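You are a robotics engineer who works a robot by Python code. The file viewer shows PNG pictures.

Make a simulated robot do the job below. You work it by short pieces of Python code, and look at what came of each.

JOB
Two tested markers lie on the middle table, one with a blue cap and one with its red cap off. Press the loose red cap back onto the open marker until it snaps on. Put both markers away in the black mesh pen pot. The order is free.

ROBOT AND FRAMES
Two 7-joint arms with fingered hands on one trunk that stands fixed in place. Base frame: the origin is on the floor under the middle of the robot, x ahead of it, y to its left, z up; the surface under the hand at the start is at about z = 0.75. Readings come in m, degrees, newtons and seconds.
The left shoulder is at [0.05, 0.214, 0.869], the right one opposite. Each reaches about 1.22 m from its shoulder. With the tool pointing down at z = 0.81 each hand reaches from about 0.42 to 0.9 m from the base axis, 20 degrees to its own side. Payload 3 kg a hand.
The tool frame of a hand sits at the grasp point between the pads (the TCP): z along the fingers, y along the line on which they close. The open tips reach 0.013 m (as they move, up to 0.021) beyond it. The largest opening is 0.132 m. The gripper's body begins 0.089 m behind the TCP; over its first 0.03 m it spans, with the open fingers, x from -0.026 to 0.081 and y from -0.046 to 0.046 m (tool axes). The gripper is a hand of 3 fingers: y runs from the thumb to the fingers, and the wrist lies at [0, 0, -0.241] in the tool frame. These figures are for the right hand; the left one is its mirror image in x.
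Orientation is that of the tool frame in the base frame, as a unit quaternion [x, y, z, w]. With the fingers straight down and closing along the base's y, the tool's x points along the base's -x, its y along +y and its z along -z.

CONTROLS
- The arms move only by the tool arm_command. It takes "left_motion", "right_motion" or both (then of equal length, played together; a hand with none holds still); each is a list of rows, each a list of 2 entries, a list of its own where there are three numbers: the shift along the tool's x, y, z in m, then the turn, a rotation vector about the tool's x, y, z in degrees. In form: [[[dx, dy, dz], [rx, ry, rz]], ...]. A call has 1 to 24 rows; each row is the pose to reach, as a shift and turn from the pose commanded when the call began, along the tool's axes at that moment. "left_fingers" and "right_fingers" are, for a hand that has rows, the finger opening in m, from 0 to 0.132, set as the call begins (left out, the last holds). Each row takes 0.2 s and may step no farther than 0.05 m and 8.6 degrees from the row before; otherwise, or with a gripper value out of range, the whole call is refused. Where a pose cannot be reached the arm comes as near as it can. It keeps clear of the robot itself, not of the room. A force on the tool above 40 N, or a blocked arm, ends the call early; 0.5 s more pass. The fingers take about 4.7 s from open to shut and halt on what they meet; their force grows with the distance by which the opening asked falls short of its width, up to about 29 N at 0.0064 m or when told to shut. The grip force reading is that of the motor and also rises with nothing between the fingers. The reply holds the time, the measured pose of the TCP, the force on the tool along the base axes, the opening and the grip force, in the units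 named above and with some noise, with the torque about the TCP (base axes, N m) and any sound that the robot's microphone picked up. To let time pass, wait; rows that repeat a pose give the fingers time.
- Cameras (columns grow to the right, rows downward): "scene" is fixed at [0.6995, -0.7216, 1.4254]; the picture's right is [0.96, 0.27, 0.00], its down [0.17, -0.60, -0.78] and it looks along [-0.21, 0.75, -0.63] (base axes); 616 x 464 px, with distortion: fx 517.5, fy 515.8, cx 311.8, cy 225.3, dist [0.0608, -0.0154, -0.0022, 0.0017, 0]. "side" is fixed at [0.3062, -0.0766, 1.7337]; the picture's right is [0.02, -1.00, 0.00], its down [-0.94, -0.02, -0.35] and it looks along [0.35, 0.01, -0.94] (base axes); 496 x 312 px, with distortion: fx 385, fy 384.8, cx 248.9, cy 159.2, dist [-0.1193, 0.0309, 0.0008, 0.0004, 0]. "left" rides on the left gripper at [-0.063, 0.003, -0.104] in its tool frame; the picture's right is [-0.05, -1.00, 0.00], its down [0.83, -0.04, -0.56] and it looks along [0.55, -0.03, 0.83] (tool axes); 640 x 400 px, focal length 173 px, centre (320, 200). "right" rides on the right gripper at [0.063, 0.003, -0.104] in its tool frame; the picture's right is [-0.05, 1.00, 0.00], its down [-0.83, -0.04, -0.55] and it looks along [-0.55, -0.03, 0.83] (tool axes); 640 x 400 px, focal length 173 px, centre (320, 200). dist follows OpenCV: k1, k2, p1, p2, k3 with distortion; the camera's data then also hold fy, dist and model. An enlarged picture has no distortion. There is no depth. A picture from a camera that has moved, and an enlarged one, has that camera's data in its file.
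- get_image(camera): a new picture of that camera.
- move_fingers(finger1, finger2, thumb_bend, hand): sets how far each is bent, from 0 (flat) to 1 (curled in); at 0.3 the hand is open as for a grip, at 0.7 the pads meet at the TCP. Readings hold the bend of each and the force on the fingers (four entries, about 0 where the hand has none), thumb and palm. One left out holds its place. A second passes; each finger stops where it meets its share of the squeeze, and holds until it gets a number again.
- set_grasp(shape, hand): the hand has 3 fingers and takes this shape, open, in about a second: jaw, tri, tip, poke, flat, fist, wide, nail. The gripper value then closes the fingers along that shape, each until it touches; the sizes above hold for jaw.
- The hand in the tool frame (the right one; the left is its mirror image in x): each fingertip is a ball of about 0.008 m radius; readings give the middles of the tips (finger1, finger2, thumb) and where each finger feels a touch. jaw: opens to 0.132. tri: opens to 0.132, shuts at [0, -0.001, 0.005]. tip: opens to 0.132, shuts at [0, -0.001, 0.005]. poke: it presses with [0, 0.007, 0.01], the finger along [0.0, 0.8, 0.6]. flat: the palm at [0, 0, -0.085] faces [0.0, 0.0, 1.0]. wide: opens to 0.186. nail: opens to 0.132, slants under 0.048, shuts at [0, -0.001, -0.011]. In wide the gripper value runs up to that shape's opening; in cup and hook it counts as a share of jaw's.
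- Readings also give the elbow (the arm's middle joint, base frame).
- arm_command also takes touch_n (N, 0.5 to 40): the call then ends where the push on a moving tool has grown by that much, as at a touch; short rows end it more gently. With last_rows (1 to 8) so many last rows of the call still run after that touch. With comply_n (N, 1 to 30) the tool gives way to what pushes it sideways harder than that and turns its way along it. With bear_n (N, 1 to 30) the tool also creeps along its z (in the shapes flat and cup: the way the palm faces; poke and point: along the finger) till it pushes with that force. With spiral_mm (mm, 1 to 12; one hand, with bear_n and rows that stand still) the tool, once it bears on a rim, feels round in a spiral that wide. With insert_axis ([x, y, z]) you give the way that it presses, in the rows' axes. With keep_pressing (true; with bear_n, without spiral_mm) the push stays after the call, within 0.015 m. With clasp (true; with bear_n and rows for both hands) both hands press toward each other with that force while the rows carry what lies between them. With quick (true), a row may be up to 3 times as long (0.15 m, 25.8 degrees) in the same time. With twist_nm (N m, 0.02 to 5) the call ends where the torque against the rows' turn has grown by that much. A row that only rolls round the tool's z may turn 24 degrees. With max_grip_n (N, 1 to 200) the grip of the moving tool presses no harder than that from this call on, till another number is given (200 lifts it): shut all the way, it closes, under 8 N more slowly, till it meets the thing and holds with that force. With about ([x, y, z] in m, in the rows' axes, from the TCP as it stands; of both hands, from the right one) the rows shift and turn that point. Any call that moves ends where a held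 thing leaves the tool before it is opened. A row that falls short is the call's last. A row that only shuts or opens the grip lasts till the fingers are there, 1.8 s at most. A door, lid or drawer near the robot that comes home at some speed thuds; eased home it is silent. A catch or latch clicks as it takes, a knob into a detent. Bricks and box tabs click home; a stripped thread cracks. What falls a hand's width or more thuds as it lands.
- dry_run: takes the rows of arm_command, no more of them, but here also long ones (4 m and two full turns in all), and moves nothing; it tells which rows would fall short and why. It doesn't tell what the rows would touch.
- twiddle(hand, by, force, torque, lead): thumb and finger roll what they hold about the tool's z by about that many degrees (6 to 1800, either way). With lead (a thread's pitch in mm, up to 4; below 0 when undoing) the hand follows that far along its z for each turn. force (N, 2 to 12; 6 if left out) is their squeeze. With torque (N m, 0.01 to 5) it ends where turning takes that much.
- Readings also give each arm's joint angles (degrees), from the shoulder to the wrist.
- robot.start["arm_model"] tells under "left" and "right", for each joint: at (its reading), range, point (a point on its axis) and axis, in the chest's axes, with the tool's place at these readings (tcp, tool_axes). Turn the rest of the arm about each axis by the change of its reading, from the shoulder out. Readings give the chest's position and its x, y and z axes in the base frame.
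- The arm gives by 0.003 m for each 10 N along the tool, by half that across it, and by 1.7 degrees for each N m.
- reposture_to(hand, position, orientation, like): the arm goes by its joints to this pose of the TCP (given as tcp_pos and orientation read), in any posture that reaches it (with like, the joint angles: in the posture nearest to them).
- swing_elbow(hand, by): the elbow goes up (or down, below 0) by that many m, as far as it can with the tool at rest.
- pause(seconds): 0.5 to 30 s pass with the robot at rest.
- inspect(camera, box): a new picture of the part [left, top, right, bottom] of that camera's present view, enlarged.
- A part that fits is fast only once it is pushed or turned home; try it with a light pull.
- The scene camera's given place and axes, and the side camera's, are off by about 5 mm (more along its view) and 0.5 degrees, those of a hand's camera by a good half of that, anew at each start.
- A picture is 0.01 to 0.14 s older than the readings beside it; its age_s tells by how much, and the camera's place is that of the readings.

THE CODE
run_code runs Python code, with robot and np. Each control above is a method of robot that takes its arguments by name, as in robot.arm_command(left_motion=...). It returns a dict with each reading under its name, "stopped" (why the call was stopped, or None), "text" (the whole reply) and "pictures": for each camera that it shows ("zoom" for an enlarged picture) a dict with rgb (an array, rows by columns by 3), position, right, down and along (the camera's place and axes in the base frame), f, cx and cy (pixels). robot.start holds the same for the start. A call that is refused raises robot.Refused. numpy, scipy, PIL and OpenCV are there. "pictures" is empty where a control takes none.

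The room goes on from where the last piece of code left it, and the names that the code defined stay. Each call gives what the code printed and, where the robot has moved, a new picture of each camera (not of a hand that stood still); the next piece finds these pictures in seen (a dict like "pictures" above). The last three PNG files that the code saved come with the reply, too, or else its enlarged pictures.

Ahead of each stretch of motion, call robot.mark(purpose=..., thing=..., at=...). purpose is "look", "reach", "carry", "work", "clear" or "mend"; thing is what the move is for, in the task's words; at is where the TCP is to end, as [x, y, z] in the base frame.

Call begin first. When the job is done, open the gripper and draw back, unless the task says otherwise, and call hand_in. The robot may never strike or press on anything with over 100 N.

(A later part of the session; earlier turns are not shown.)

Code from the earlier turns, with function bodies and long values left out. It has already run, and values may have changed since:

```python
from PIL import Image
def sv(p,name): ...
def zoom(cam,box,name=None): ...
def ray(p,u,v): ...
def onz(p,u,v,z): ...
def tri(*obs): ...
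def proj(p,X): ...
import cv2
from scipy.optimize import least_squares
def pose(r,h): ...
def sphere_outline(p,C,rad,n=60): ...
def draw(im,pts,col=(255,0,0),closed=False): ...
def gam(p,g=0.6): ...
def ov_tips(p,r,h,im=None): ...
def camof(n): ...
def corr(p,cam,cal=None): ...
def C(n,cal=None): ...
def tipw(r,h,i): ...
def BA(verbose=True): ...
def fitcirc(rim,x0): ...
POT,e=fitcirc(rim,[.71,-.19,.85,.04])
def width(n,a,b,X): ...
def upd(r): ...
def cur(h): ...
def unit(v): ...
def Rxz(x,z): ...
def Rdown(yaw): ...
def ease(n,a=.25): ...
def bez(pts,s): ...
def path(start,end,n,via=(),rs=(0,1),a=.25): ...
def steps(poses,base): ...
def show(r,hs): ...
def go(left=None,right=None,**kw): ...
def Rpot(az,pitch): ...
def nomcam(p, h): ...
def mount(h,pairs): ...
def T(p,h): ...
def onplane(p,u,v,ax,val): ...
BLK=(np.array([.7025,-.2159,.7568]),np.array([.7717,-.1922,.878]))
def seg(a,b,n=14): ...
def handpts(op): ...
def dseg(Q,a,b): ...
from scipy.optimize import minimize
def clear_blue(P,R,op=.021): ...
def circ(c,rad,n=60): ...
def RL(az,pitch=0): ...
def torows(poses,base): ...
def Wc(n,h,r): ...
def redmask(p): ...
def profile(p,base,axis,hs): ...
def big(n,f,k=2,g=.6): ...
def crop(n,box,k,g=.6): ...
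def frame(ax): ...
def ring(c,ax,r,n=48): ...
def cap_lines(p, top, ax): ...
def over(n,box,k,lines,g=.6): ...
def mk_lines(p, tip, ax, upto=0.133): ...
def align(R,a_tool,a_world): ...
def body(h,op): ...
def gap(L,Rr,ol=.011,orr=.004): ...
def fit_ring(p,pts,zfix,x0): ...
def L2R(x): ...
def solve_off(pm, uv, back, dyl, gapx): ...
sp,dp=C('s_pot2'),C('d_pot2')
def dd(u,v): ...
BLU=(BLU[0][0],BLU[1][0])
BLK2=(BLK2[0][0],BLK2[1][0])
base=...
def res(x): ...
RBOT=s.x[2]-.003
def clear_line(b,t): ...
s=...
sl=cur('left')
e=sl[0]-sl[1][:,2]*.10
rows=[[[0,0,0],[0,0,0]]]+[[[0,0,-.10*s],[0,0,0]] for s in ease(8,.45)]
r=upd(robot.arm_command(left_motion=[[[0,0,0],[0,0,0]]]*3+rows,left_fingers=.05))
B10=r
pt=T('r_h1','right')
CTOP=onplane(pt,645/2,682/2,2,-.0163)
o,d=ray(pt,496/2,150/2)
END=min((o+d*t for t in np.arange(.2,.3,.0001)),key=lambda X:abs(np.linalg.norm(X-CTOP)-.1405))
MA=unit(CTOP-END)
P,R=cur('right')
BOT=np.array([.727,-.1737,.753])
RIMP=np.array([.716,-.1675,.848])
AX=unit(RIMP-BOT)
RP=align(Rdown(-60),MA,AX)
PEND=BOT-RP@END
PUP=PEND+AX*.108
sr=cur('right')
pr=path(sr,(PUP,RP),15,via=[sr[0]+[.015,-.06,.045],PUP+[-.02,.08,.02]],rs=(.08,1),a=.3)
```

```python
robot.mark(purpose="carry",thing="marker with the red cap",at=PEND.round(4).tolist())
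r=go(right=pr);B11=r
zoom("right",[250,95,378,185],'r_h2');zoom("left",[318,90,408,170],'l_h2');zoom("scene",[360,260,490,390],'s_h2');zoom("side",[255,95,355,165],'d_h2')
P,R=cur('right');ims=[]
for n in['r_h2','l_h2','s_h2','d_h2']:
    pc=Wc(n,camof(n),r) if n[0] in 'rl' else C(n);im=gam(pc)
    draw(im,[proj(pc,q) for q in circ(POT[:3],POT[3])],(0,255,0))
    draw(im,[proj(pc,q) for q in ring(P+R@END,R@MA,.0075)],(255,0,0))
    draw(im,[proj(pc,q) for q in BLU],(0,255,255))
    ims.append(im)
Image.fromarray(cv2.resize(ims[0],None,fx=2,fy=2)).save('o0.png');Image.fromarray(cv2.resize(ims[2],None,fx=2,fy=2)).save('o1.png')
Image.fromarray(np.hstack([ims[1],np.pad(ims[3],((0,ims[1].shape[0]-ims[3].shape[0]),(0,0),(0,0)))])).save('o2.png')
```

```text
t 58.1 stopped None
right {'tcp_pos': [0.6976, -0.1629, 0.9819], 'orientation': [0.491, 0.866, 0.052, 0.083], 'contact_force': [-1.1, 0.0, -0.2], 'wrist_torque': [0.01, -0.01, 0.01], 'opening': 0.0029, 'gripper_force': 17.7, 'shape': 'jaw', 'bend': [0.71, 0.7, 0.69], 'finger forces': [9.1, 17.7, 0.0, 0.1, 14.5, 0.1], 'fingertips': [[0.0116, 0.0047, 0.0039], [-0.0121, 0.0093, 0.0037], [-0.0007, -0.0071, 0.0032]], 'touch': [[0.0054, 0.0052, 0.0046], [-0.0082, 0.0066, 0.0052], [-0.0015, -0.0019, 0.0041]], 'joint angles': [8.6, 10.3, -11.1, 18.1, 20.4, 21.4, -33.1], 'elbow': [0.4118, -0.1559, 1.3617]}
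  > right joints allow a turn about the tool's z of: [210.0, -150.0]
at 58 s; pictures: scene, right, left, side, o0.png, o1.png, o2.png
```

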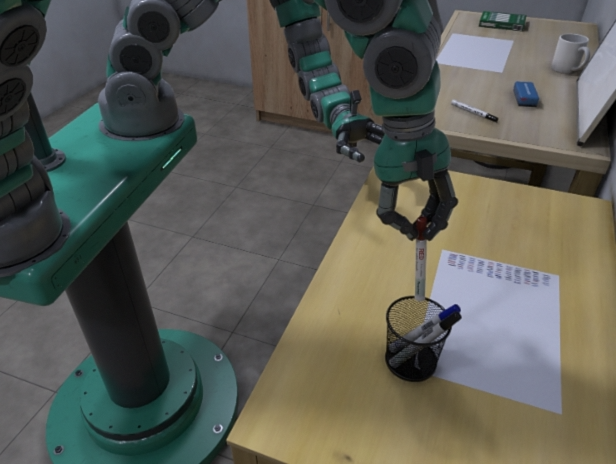

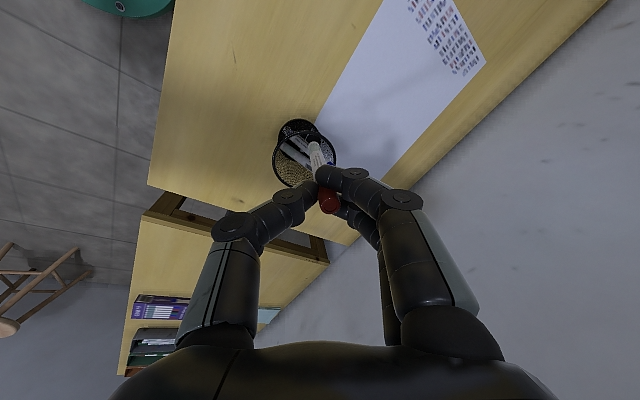

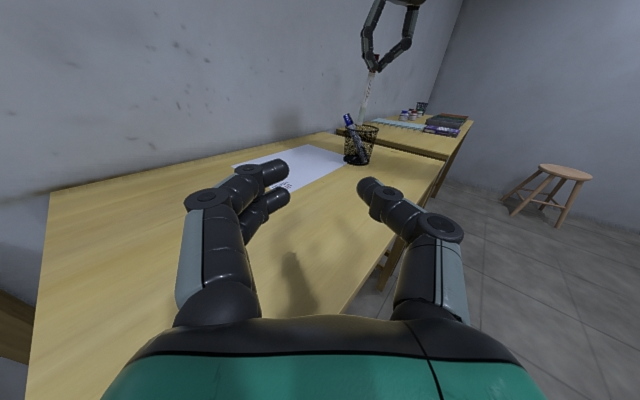

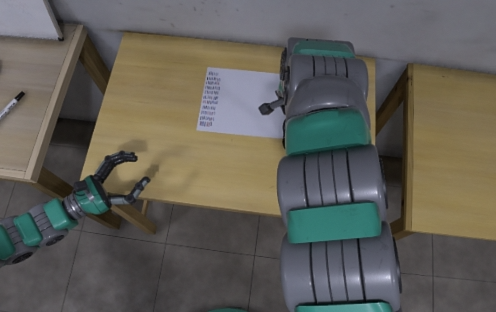

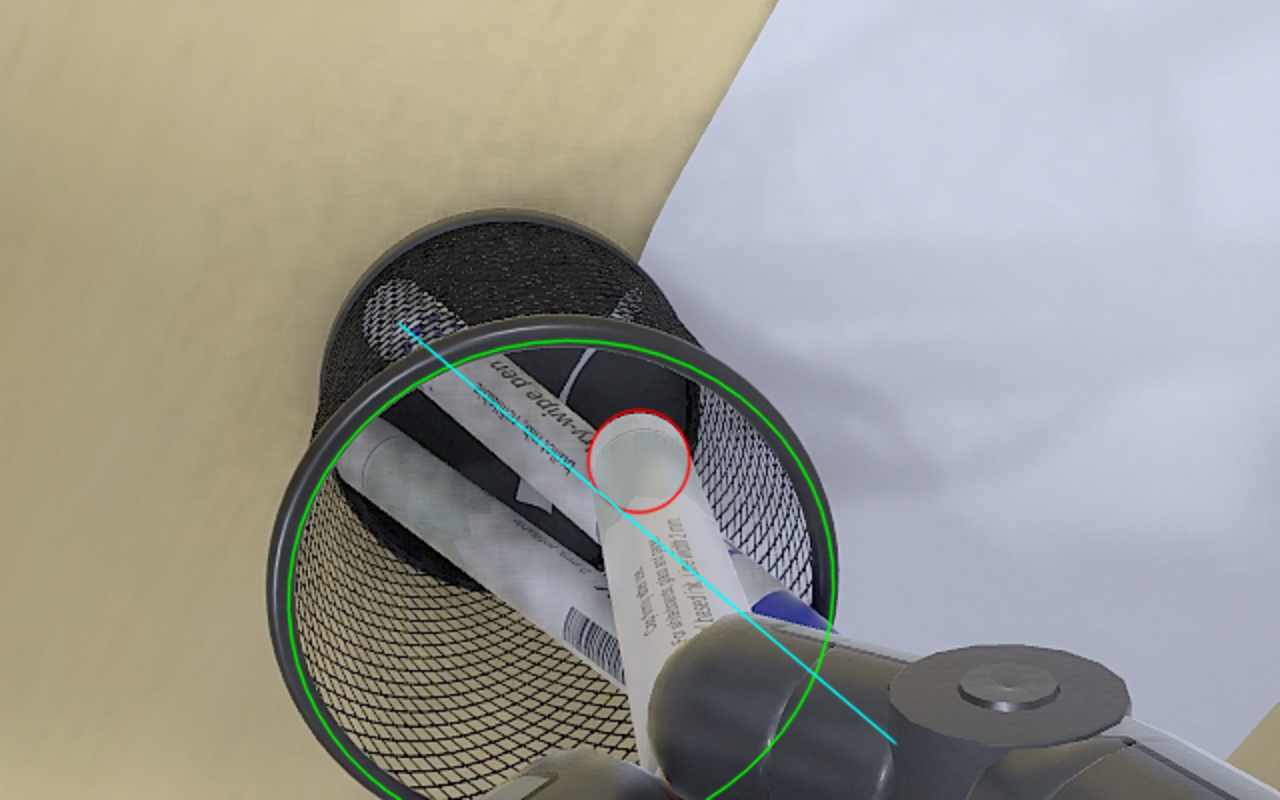

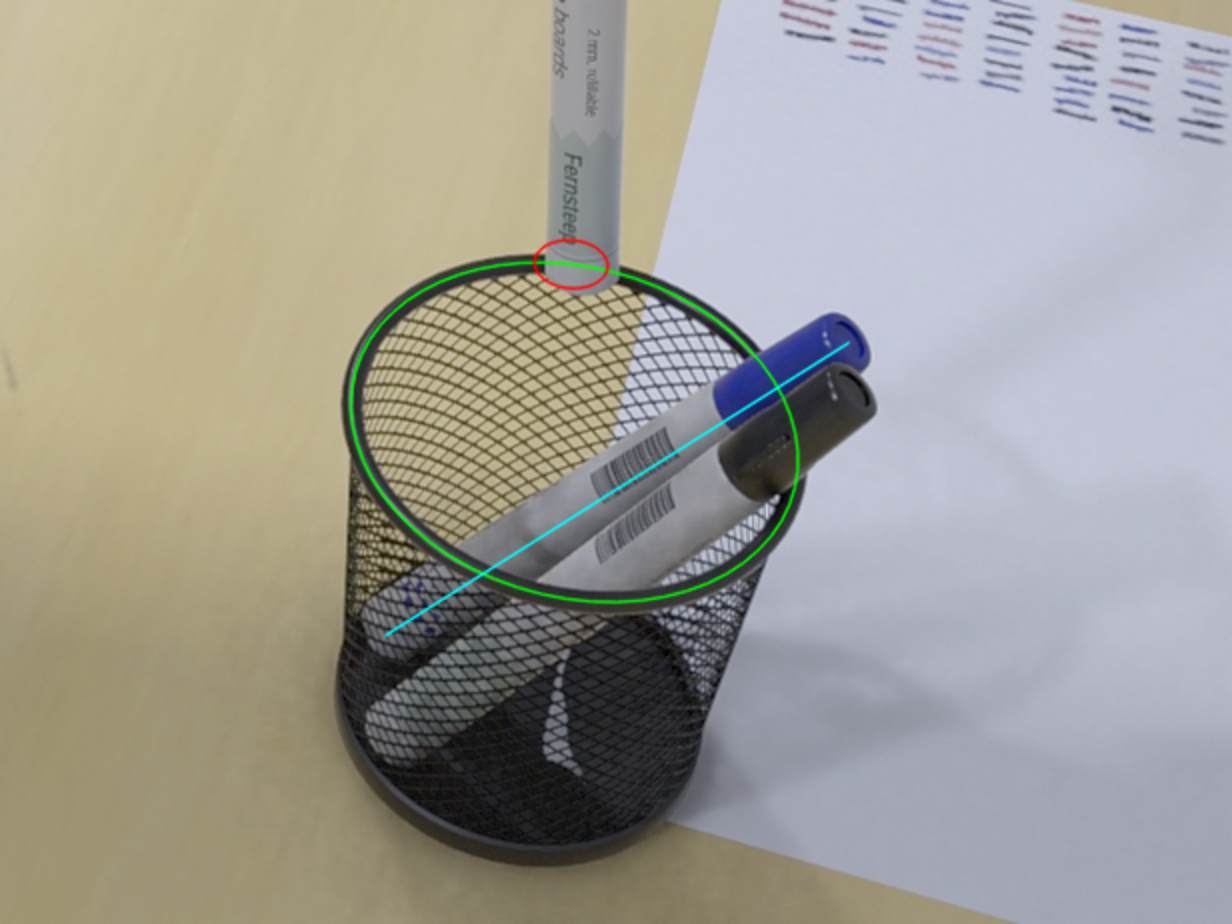

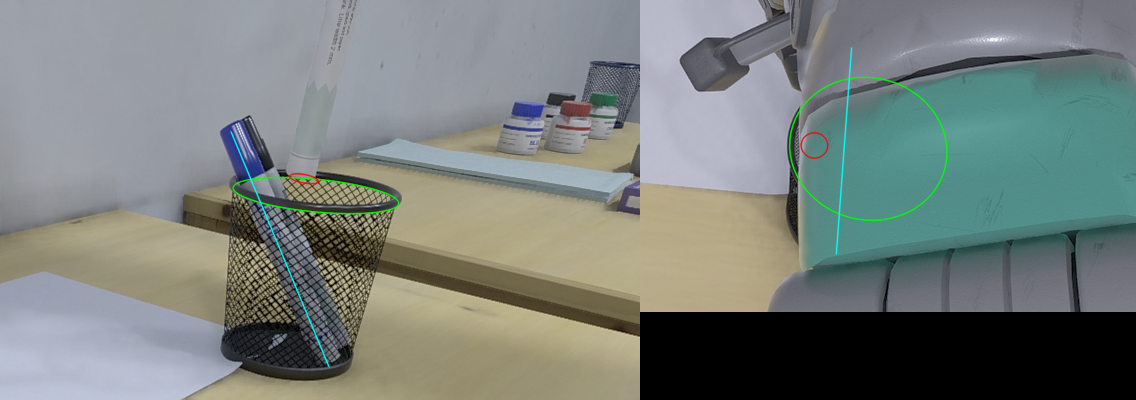

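```python
sr=cur('right');c=np.array([-.0025,.0012,0]);e=sr[0]+c-AX*.106
r=go(right=path(sr,(e,sr[1]),12,via=[sr[0]+c-AX*.03,sr[0]+c-AX*.07],a=.4));B12=r
zoom("right",[230,90,422,240],'r_h3');zoom("left",[318,90,408,170],'l_h3');zoom("scene",[360,260,490,390],'s_h3')
big('r_h3','o0.png',1.5);big('l_h3','o1.png',1.5);big('s_h3','o2.png',1.5)
```

```text
t 60.8 stopped None
right {'tcp_pos': [0.7071, -0.1695, 0.8774], 'orientation': [0.49, 0.866, 0.051, 0.083], 'contact_force': [0.3, 0.1, 1.5], 'wrist_torque': [-0.01, 0.01, 0.04], 'opening': 0.0029, 'gripper_force': 18.2, 'shape': 'jaw', 'bend': [0.71, 0.7, 0.69], 'finger forces': [9.4, 18.1, 0.0, 0.0, 14.6, 0.0], 'fingertips': [[0.0116, 0.0047, 0.0039], [-0.0121, 0.0093, 0.0037], [-0.0007, -0.0071, 0.0032]], 'touch': [[0.0064, 0.0049, 0.0036], [-0.0081, 0.0069, 0.0055], [-0.0009, -0.0023, 0.0038]], 'joint angles': [6.8, 12.6, -10.5, 20.4, 20.4, 16.4, -34.9], 'elbow': [0.4474, -0.1596, 1.3028]}
  > right joints allow a turn about the tool's z of: [210.0, -150.0]
at 61 s; pictures: scene, right, side, o0.png, o1.png, o2.png
```

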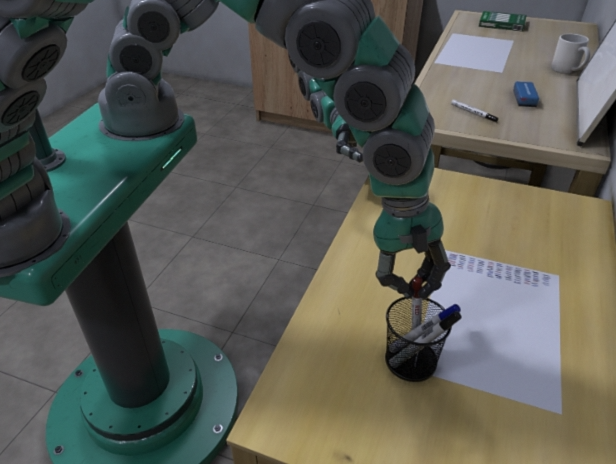

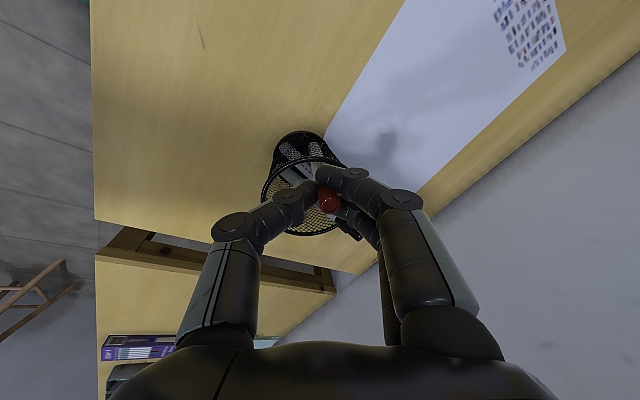

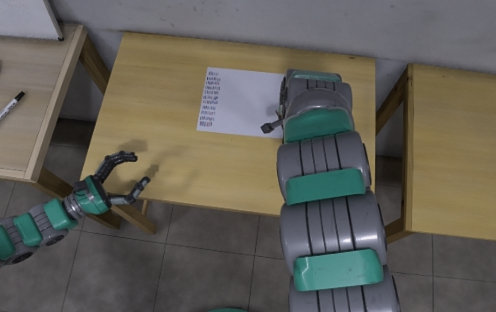

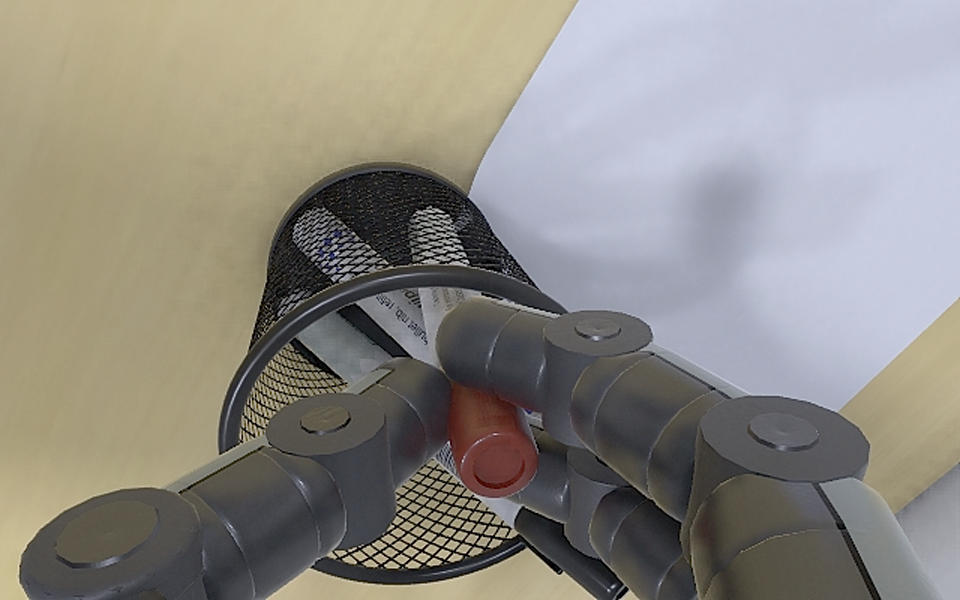

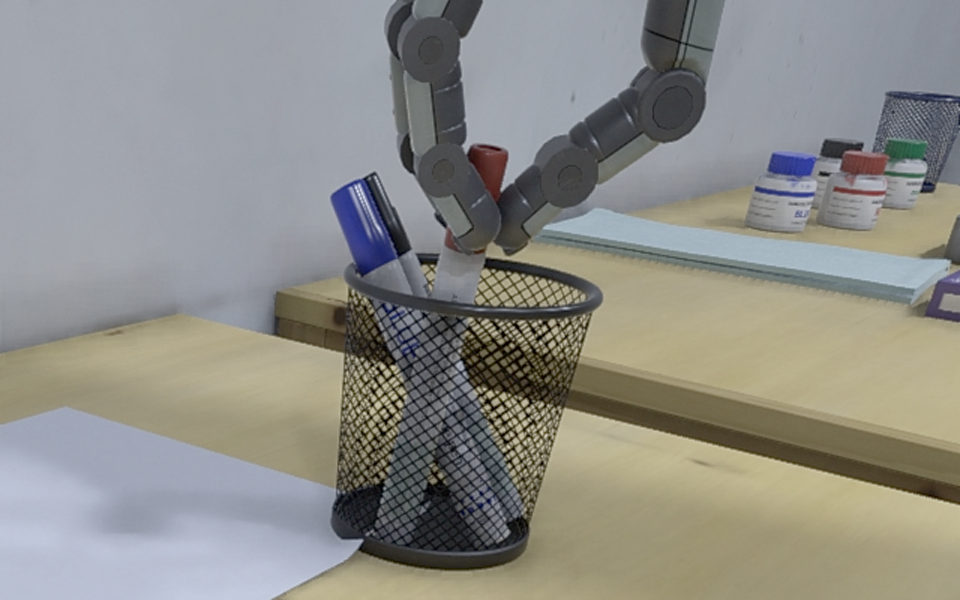

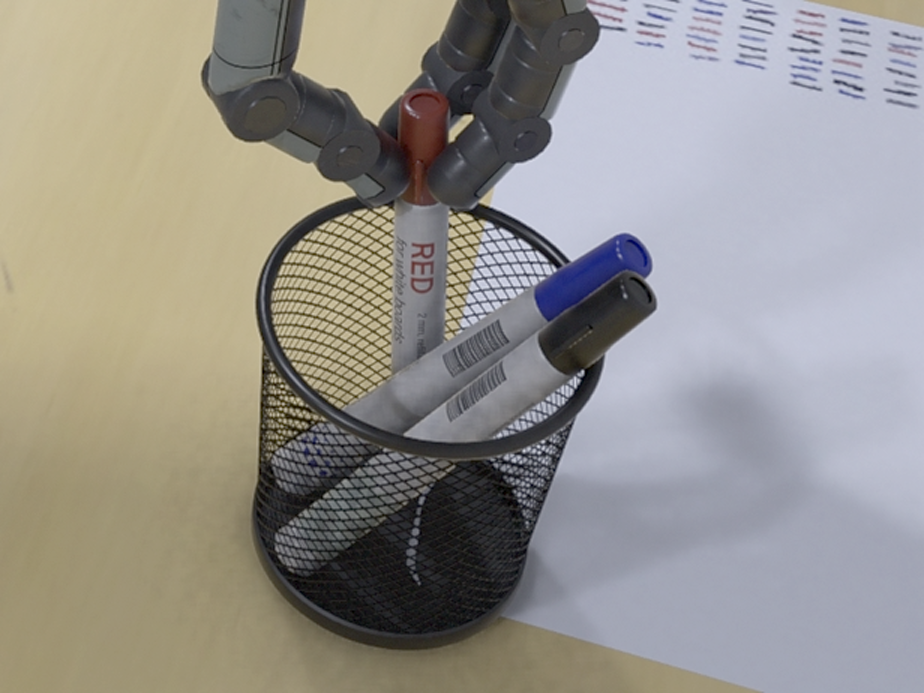

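```python
robot.mark(purpose="clear",thing="marker with the red cap",at=[.675,-.16,.99])
r=upd(robot.move_fingers(finger2=0.58,thumb_bend=0.60,hand="right"));show(r,['right']);B13=r
zoom("right",[230,90,422,240],'r_h4');zoom("left",[318,90,408,170],'l_h4');zoom("scene",[360,260,490,390],'s_h4')
big('r_h4','o0.png',1.5);big('l_h4','o1.png',1.5);big('s_h4','o2.png',1.5)
```

```text
t 61.9 stopped None
right {'tcp_pos': [0.707, -0.1696, 0.8771], 'orientation': [0.491, 0.865, 0.051, 0.084], 'contact_force': [0.0, 0.8, 0.1], 'mean force': [-0.33, 0.11, 0.57], 'wrist_torque': [-0.03, -0.01, 0.01], 'opening': 0.0166, 'gripper_force': 0.1, 'shape': 'fingers', 'bend': [0.71, 0.58, 0.6], 'finger forces': [0.0, 0.0, 0.1, 0.0, 0.0, 0.0], 'fingertips': [[0.0116, 0.0047, 0.0039], [-0.0122, 0.0281, 0.0045], [0.0006, -0.0236, 0.0024]], 'joint angles': [6.8, 12.6, -10.5, 20.4, 20.4, 16.4, -34.9], 'elbow': [0.4474, -0.1596, 1.3028]}
at 62 s; pictures: scene, right, side, o0.png, o1.png, o2.png
```

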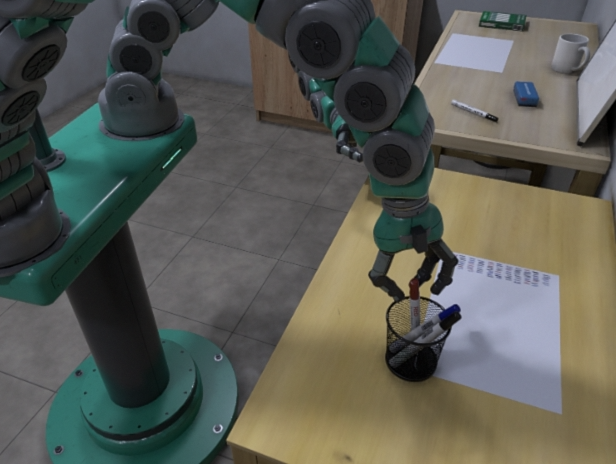

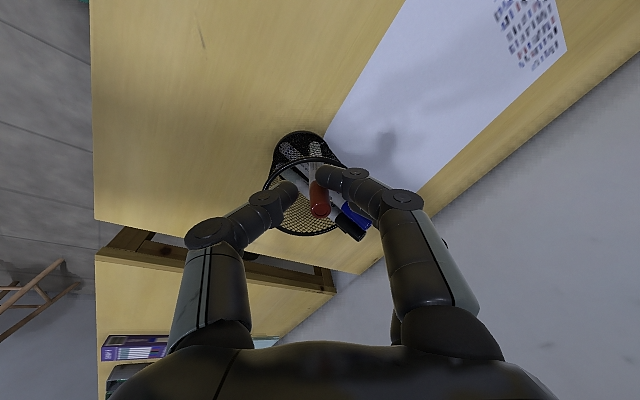

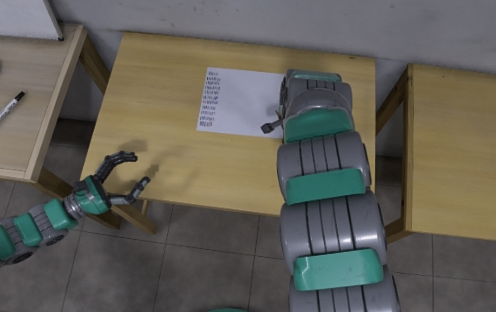

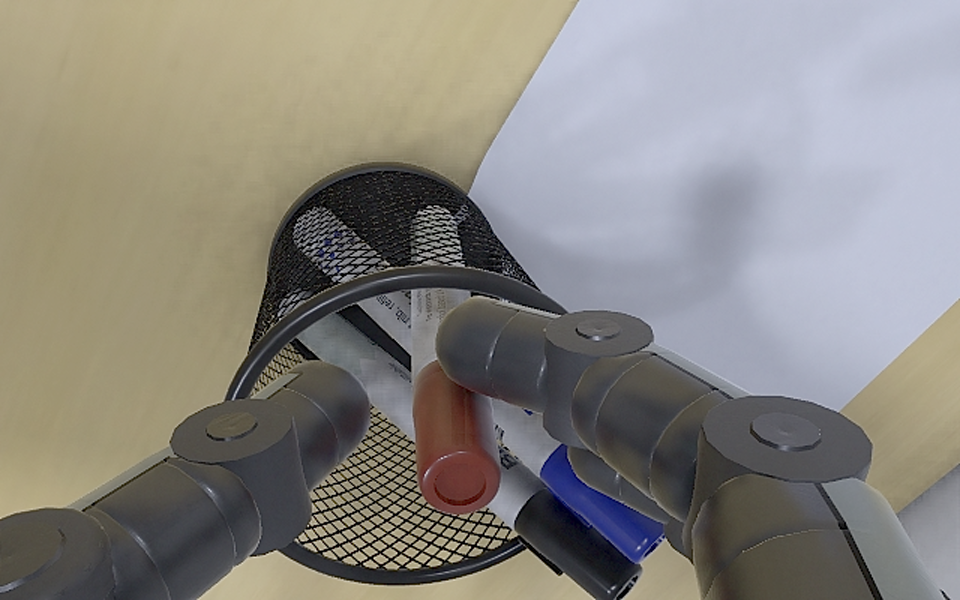

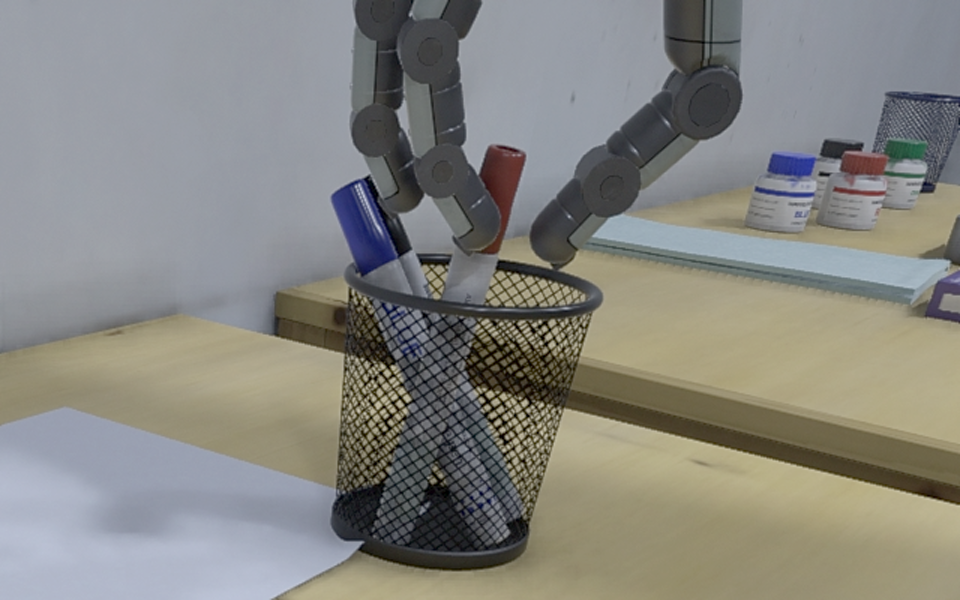

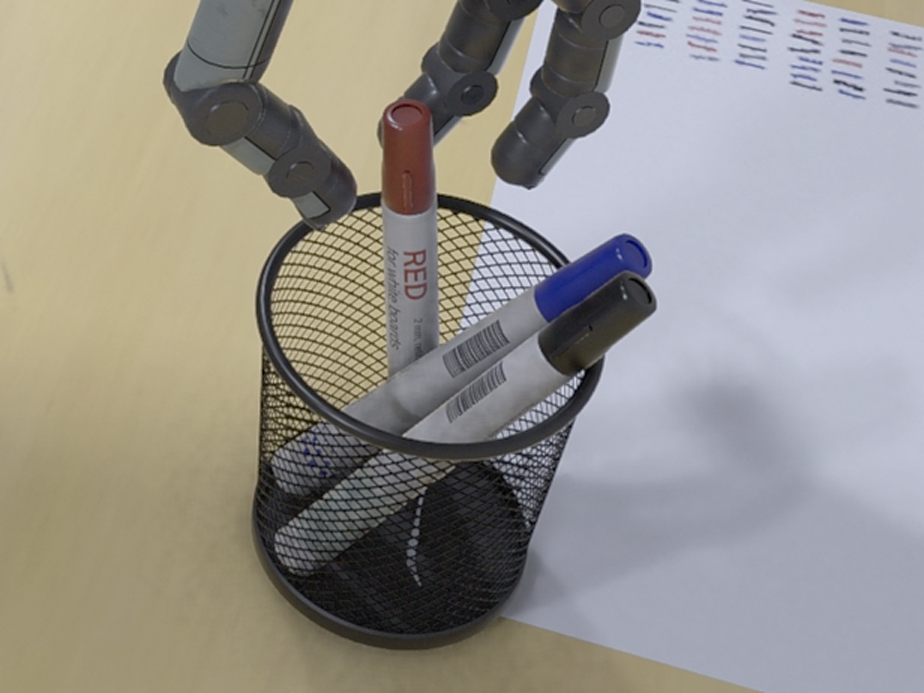

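```python
sr=cur('right');e=np.array([.665,-.165,1.01])
robot.mark(purpose="clear",thing="marker with the red cap",at=e.tolist())
r=go(right=path(sr,(e,sr[1]),10,via=[sr[0]-sr[1][:,2]*.08],a=.4),right_fingers=.06);B14=r
zoom("right",[230,80,390,200],'r_f');zoom("left",[318,90,408,170],'l_f');zoom("scene",[350,260,490,390],'s_f')
big('r_f','o0.png',1.5);big('l_f','o1.png',1.5);big('s_f','o2.png',1.5)
```

```text
t 64.4 stopped None
right {'tcp_pos': [0.6641, -0.1625, 1.0111], 'orientation': [0.491, 0.865, 0.051, 0.084], 'contact_force': [-0.2, -0.5, -0.4], 'wrist_torque': [-0.01, -0.03, 0.01], 'opening': 0.0595, 'gripper_force': 0.1, 'shape': 'jaw', 'bend': [0.52, 0.52, 0.52], 'finger forces': [0.0, 0.0, 0.0, 0.0, 0.0, 0.0], 'fingertips': [[0.0124, 0.0383, 0.0054], [-0.0121, 0.0383, 0.005], [-0.0003, -0.0392, 0.0035]], 'joint angles': [6.5, 8.3, -9.8, 19.5, 19.2, 21.7, -33.6], 'elbow': [0.3763, -0.1534, 1.3901]}
  > right joints allow a turn about the tool's z of: [210.0, -160.0]
at 64 s; pictures: scene, right, side, o0.png, o1.png, o2.png
```

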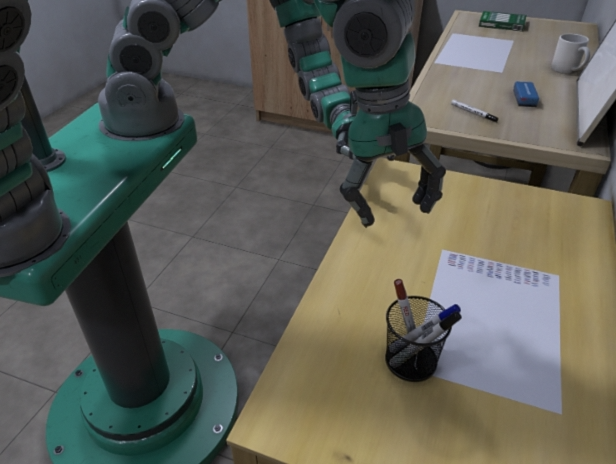

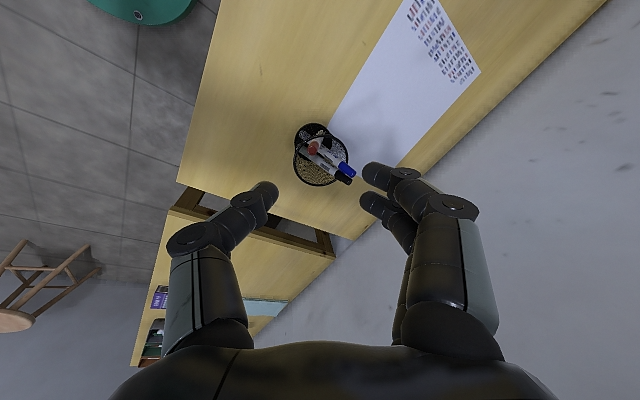

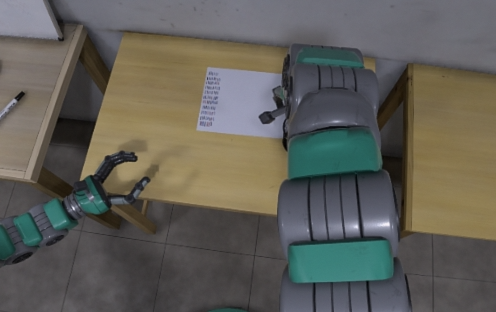

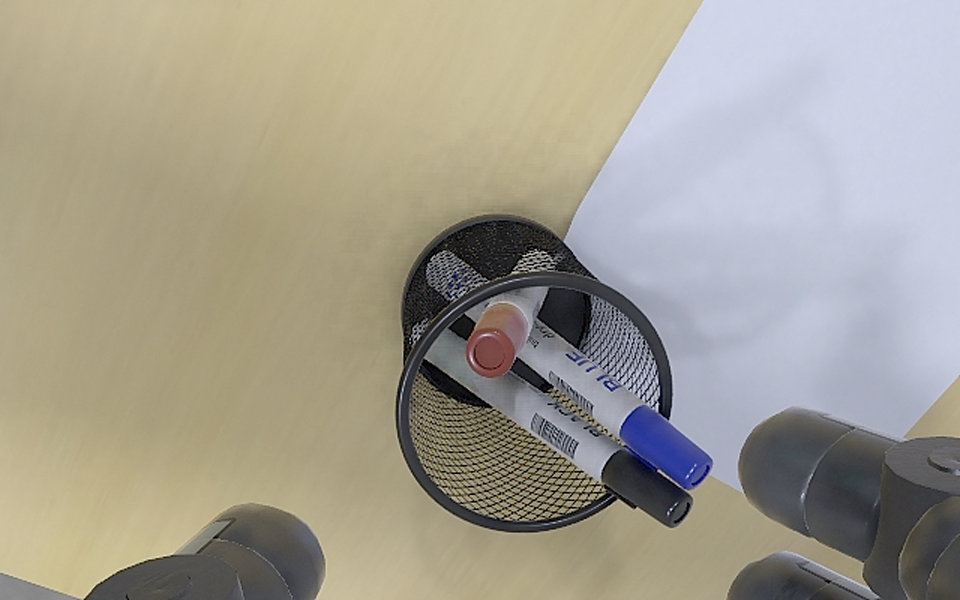

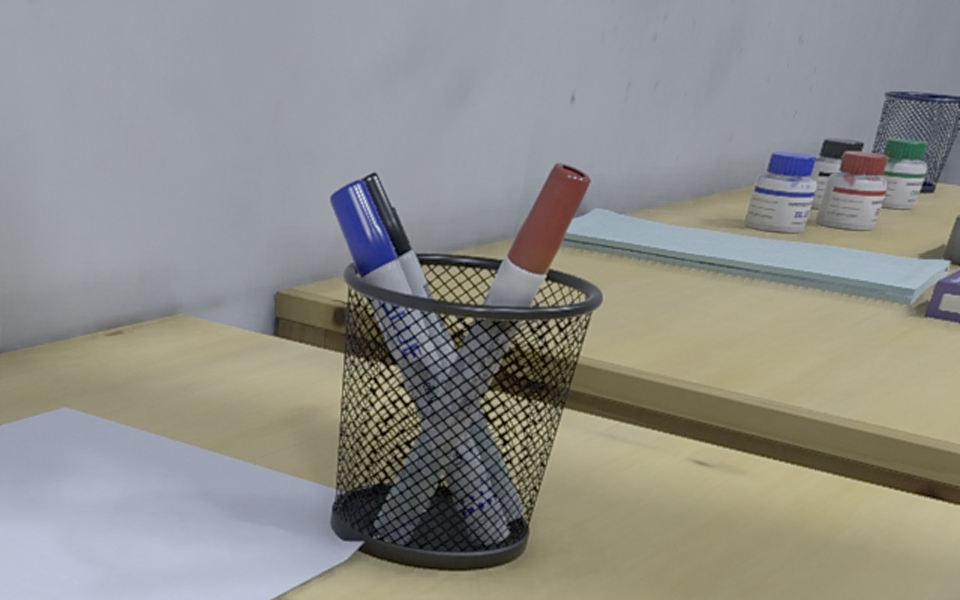

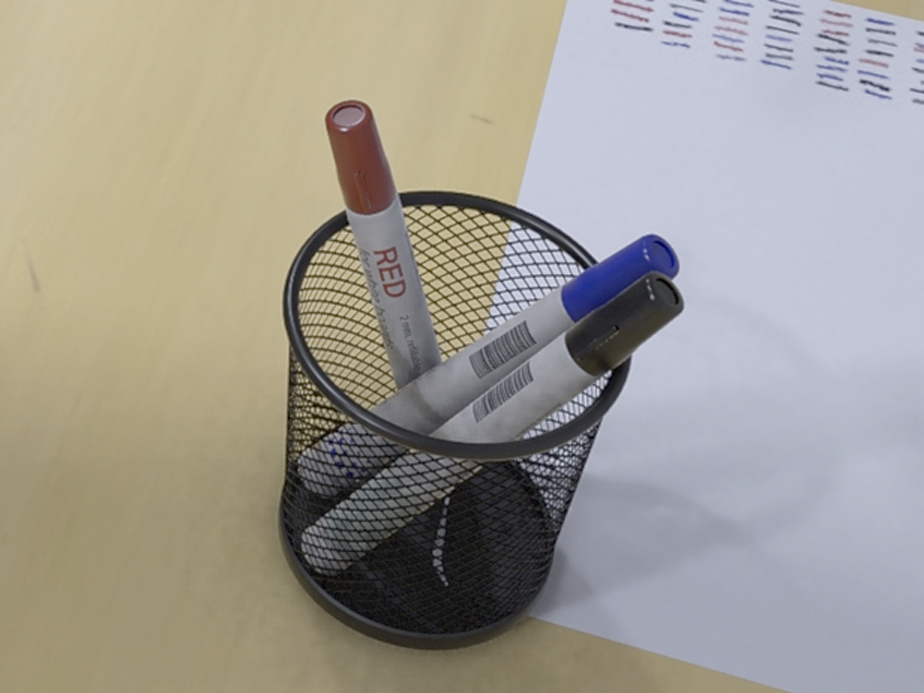

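Request:
hand_in()

```text
Handed in.
```

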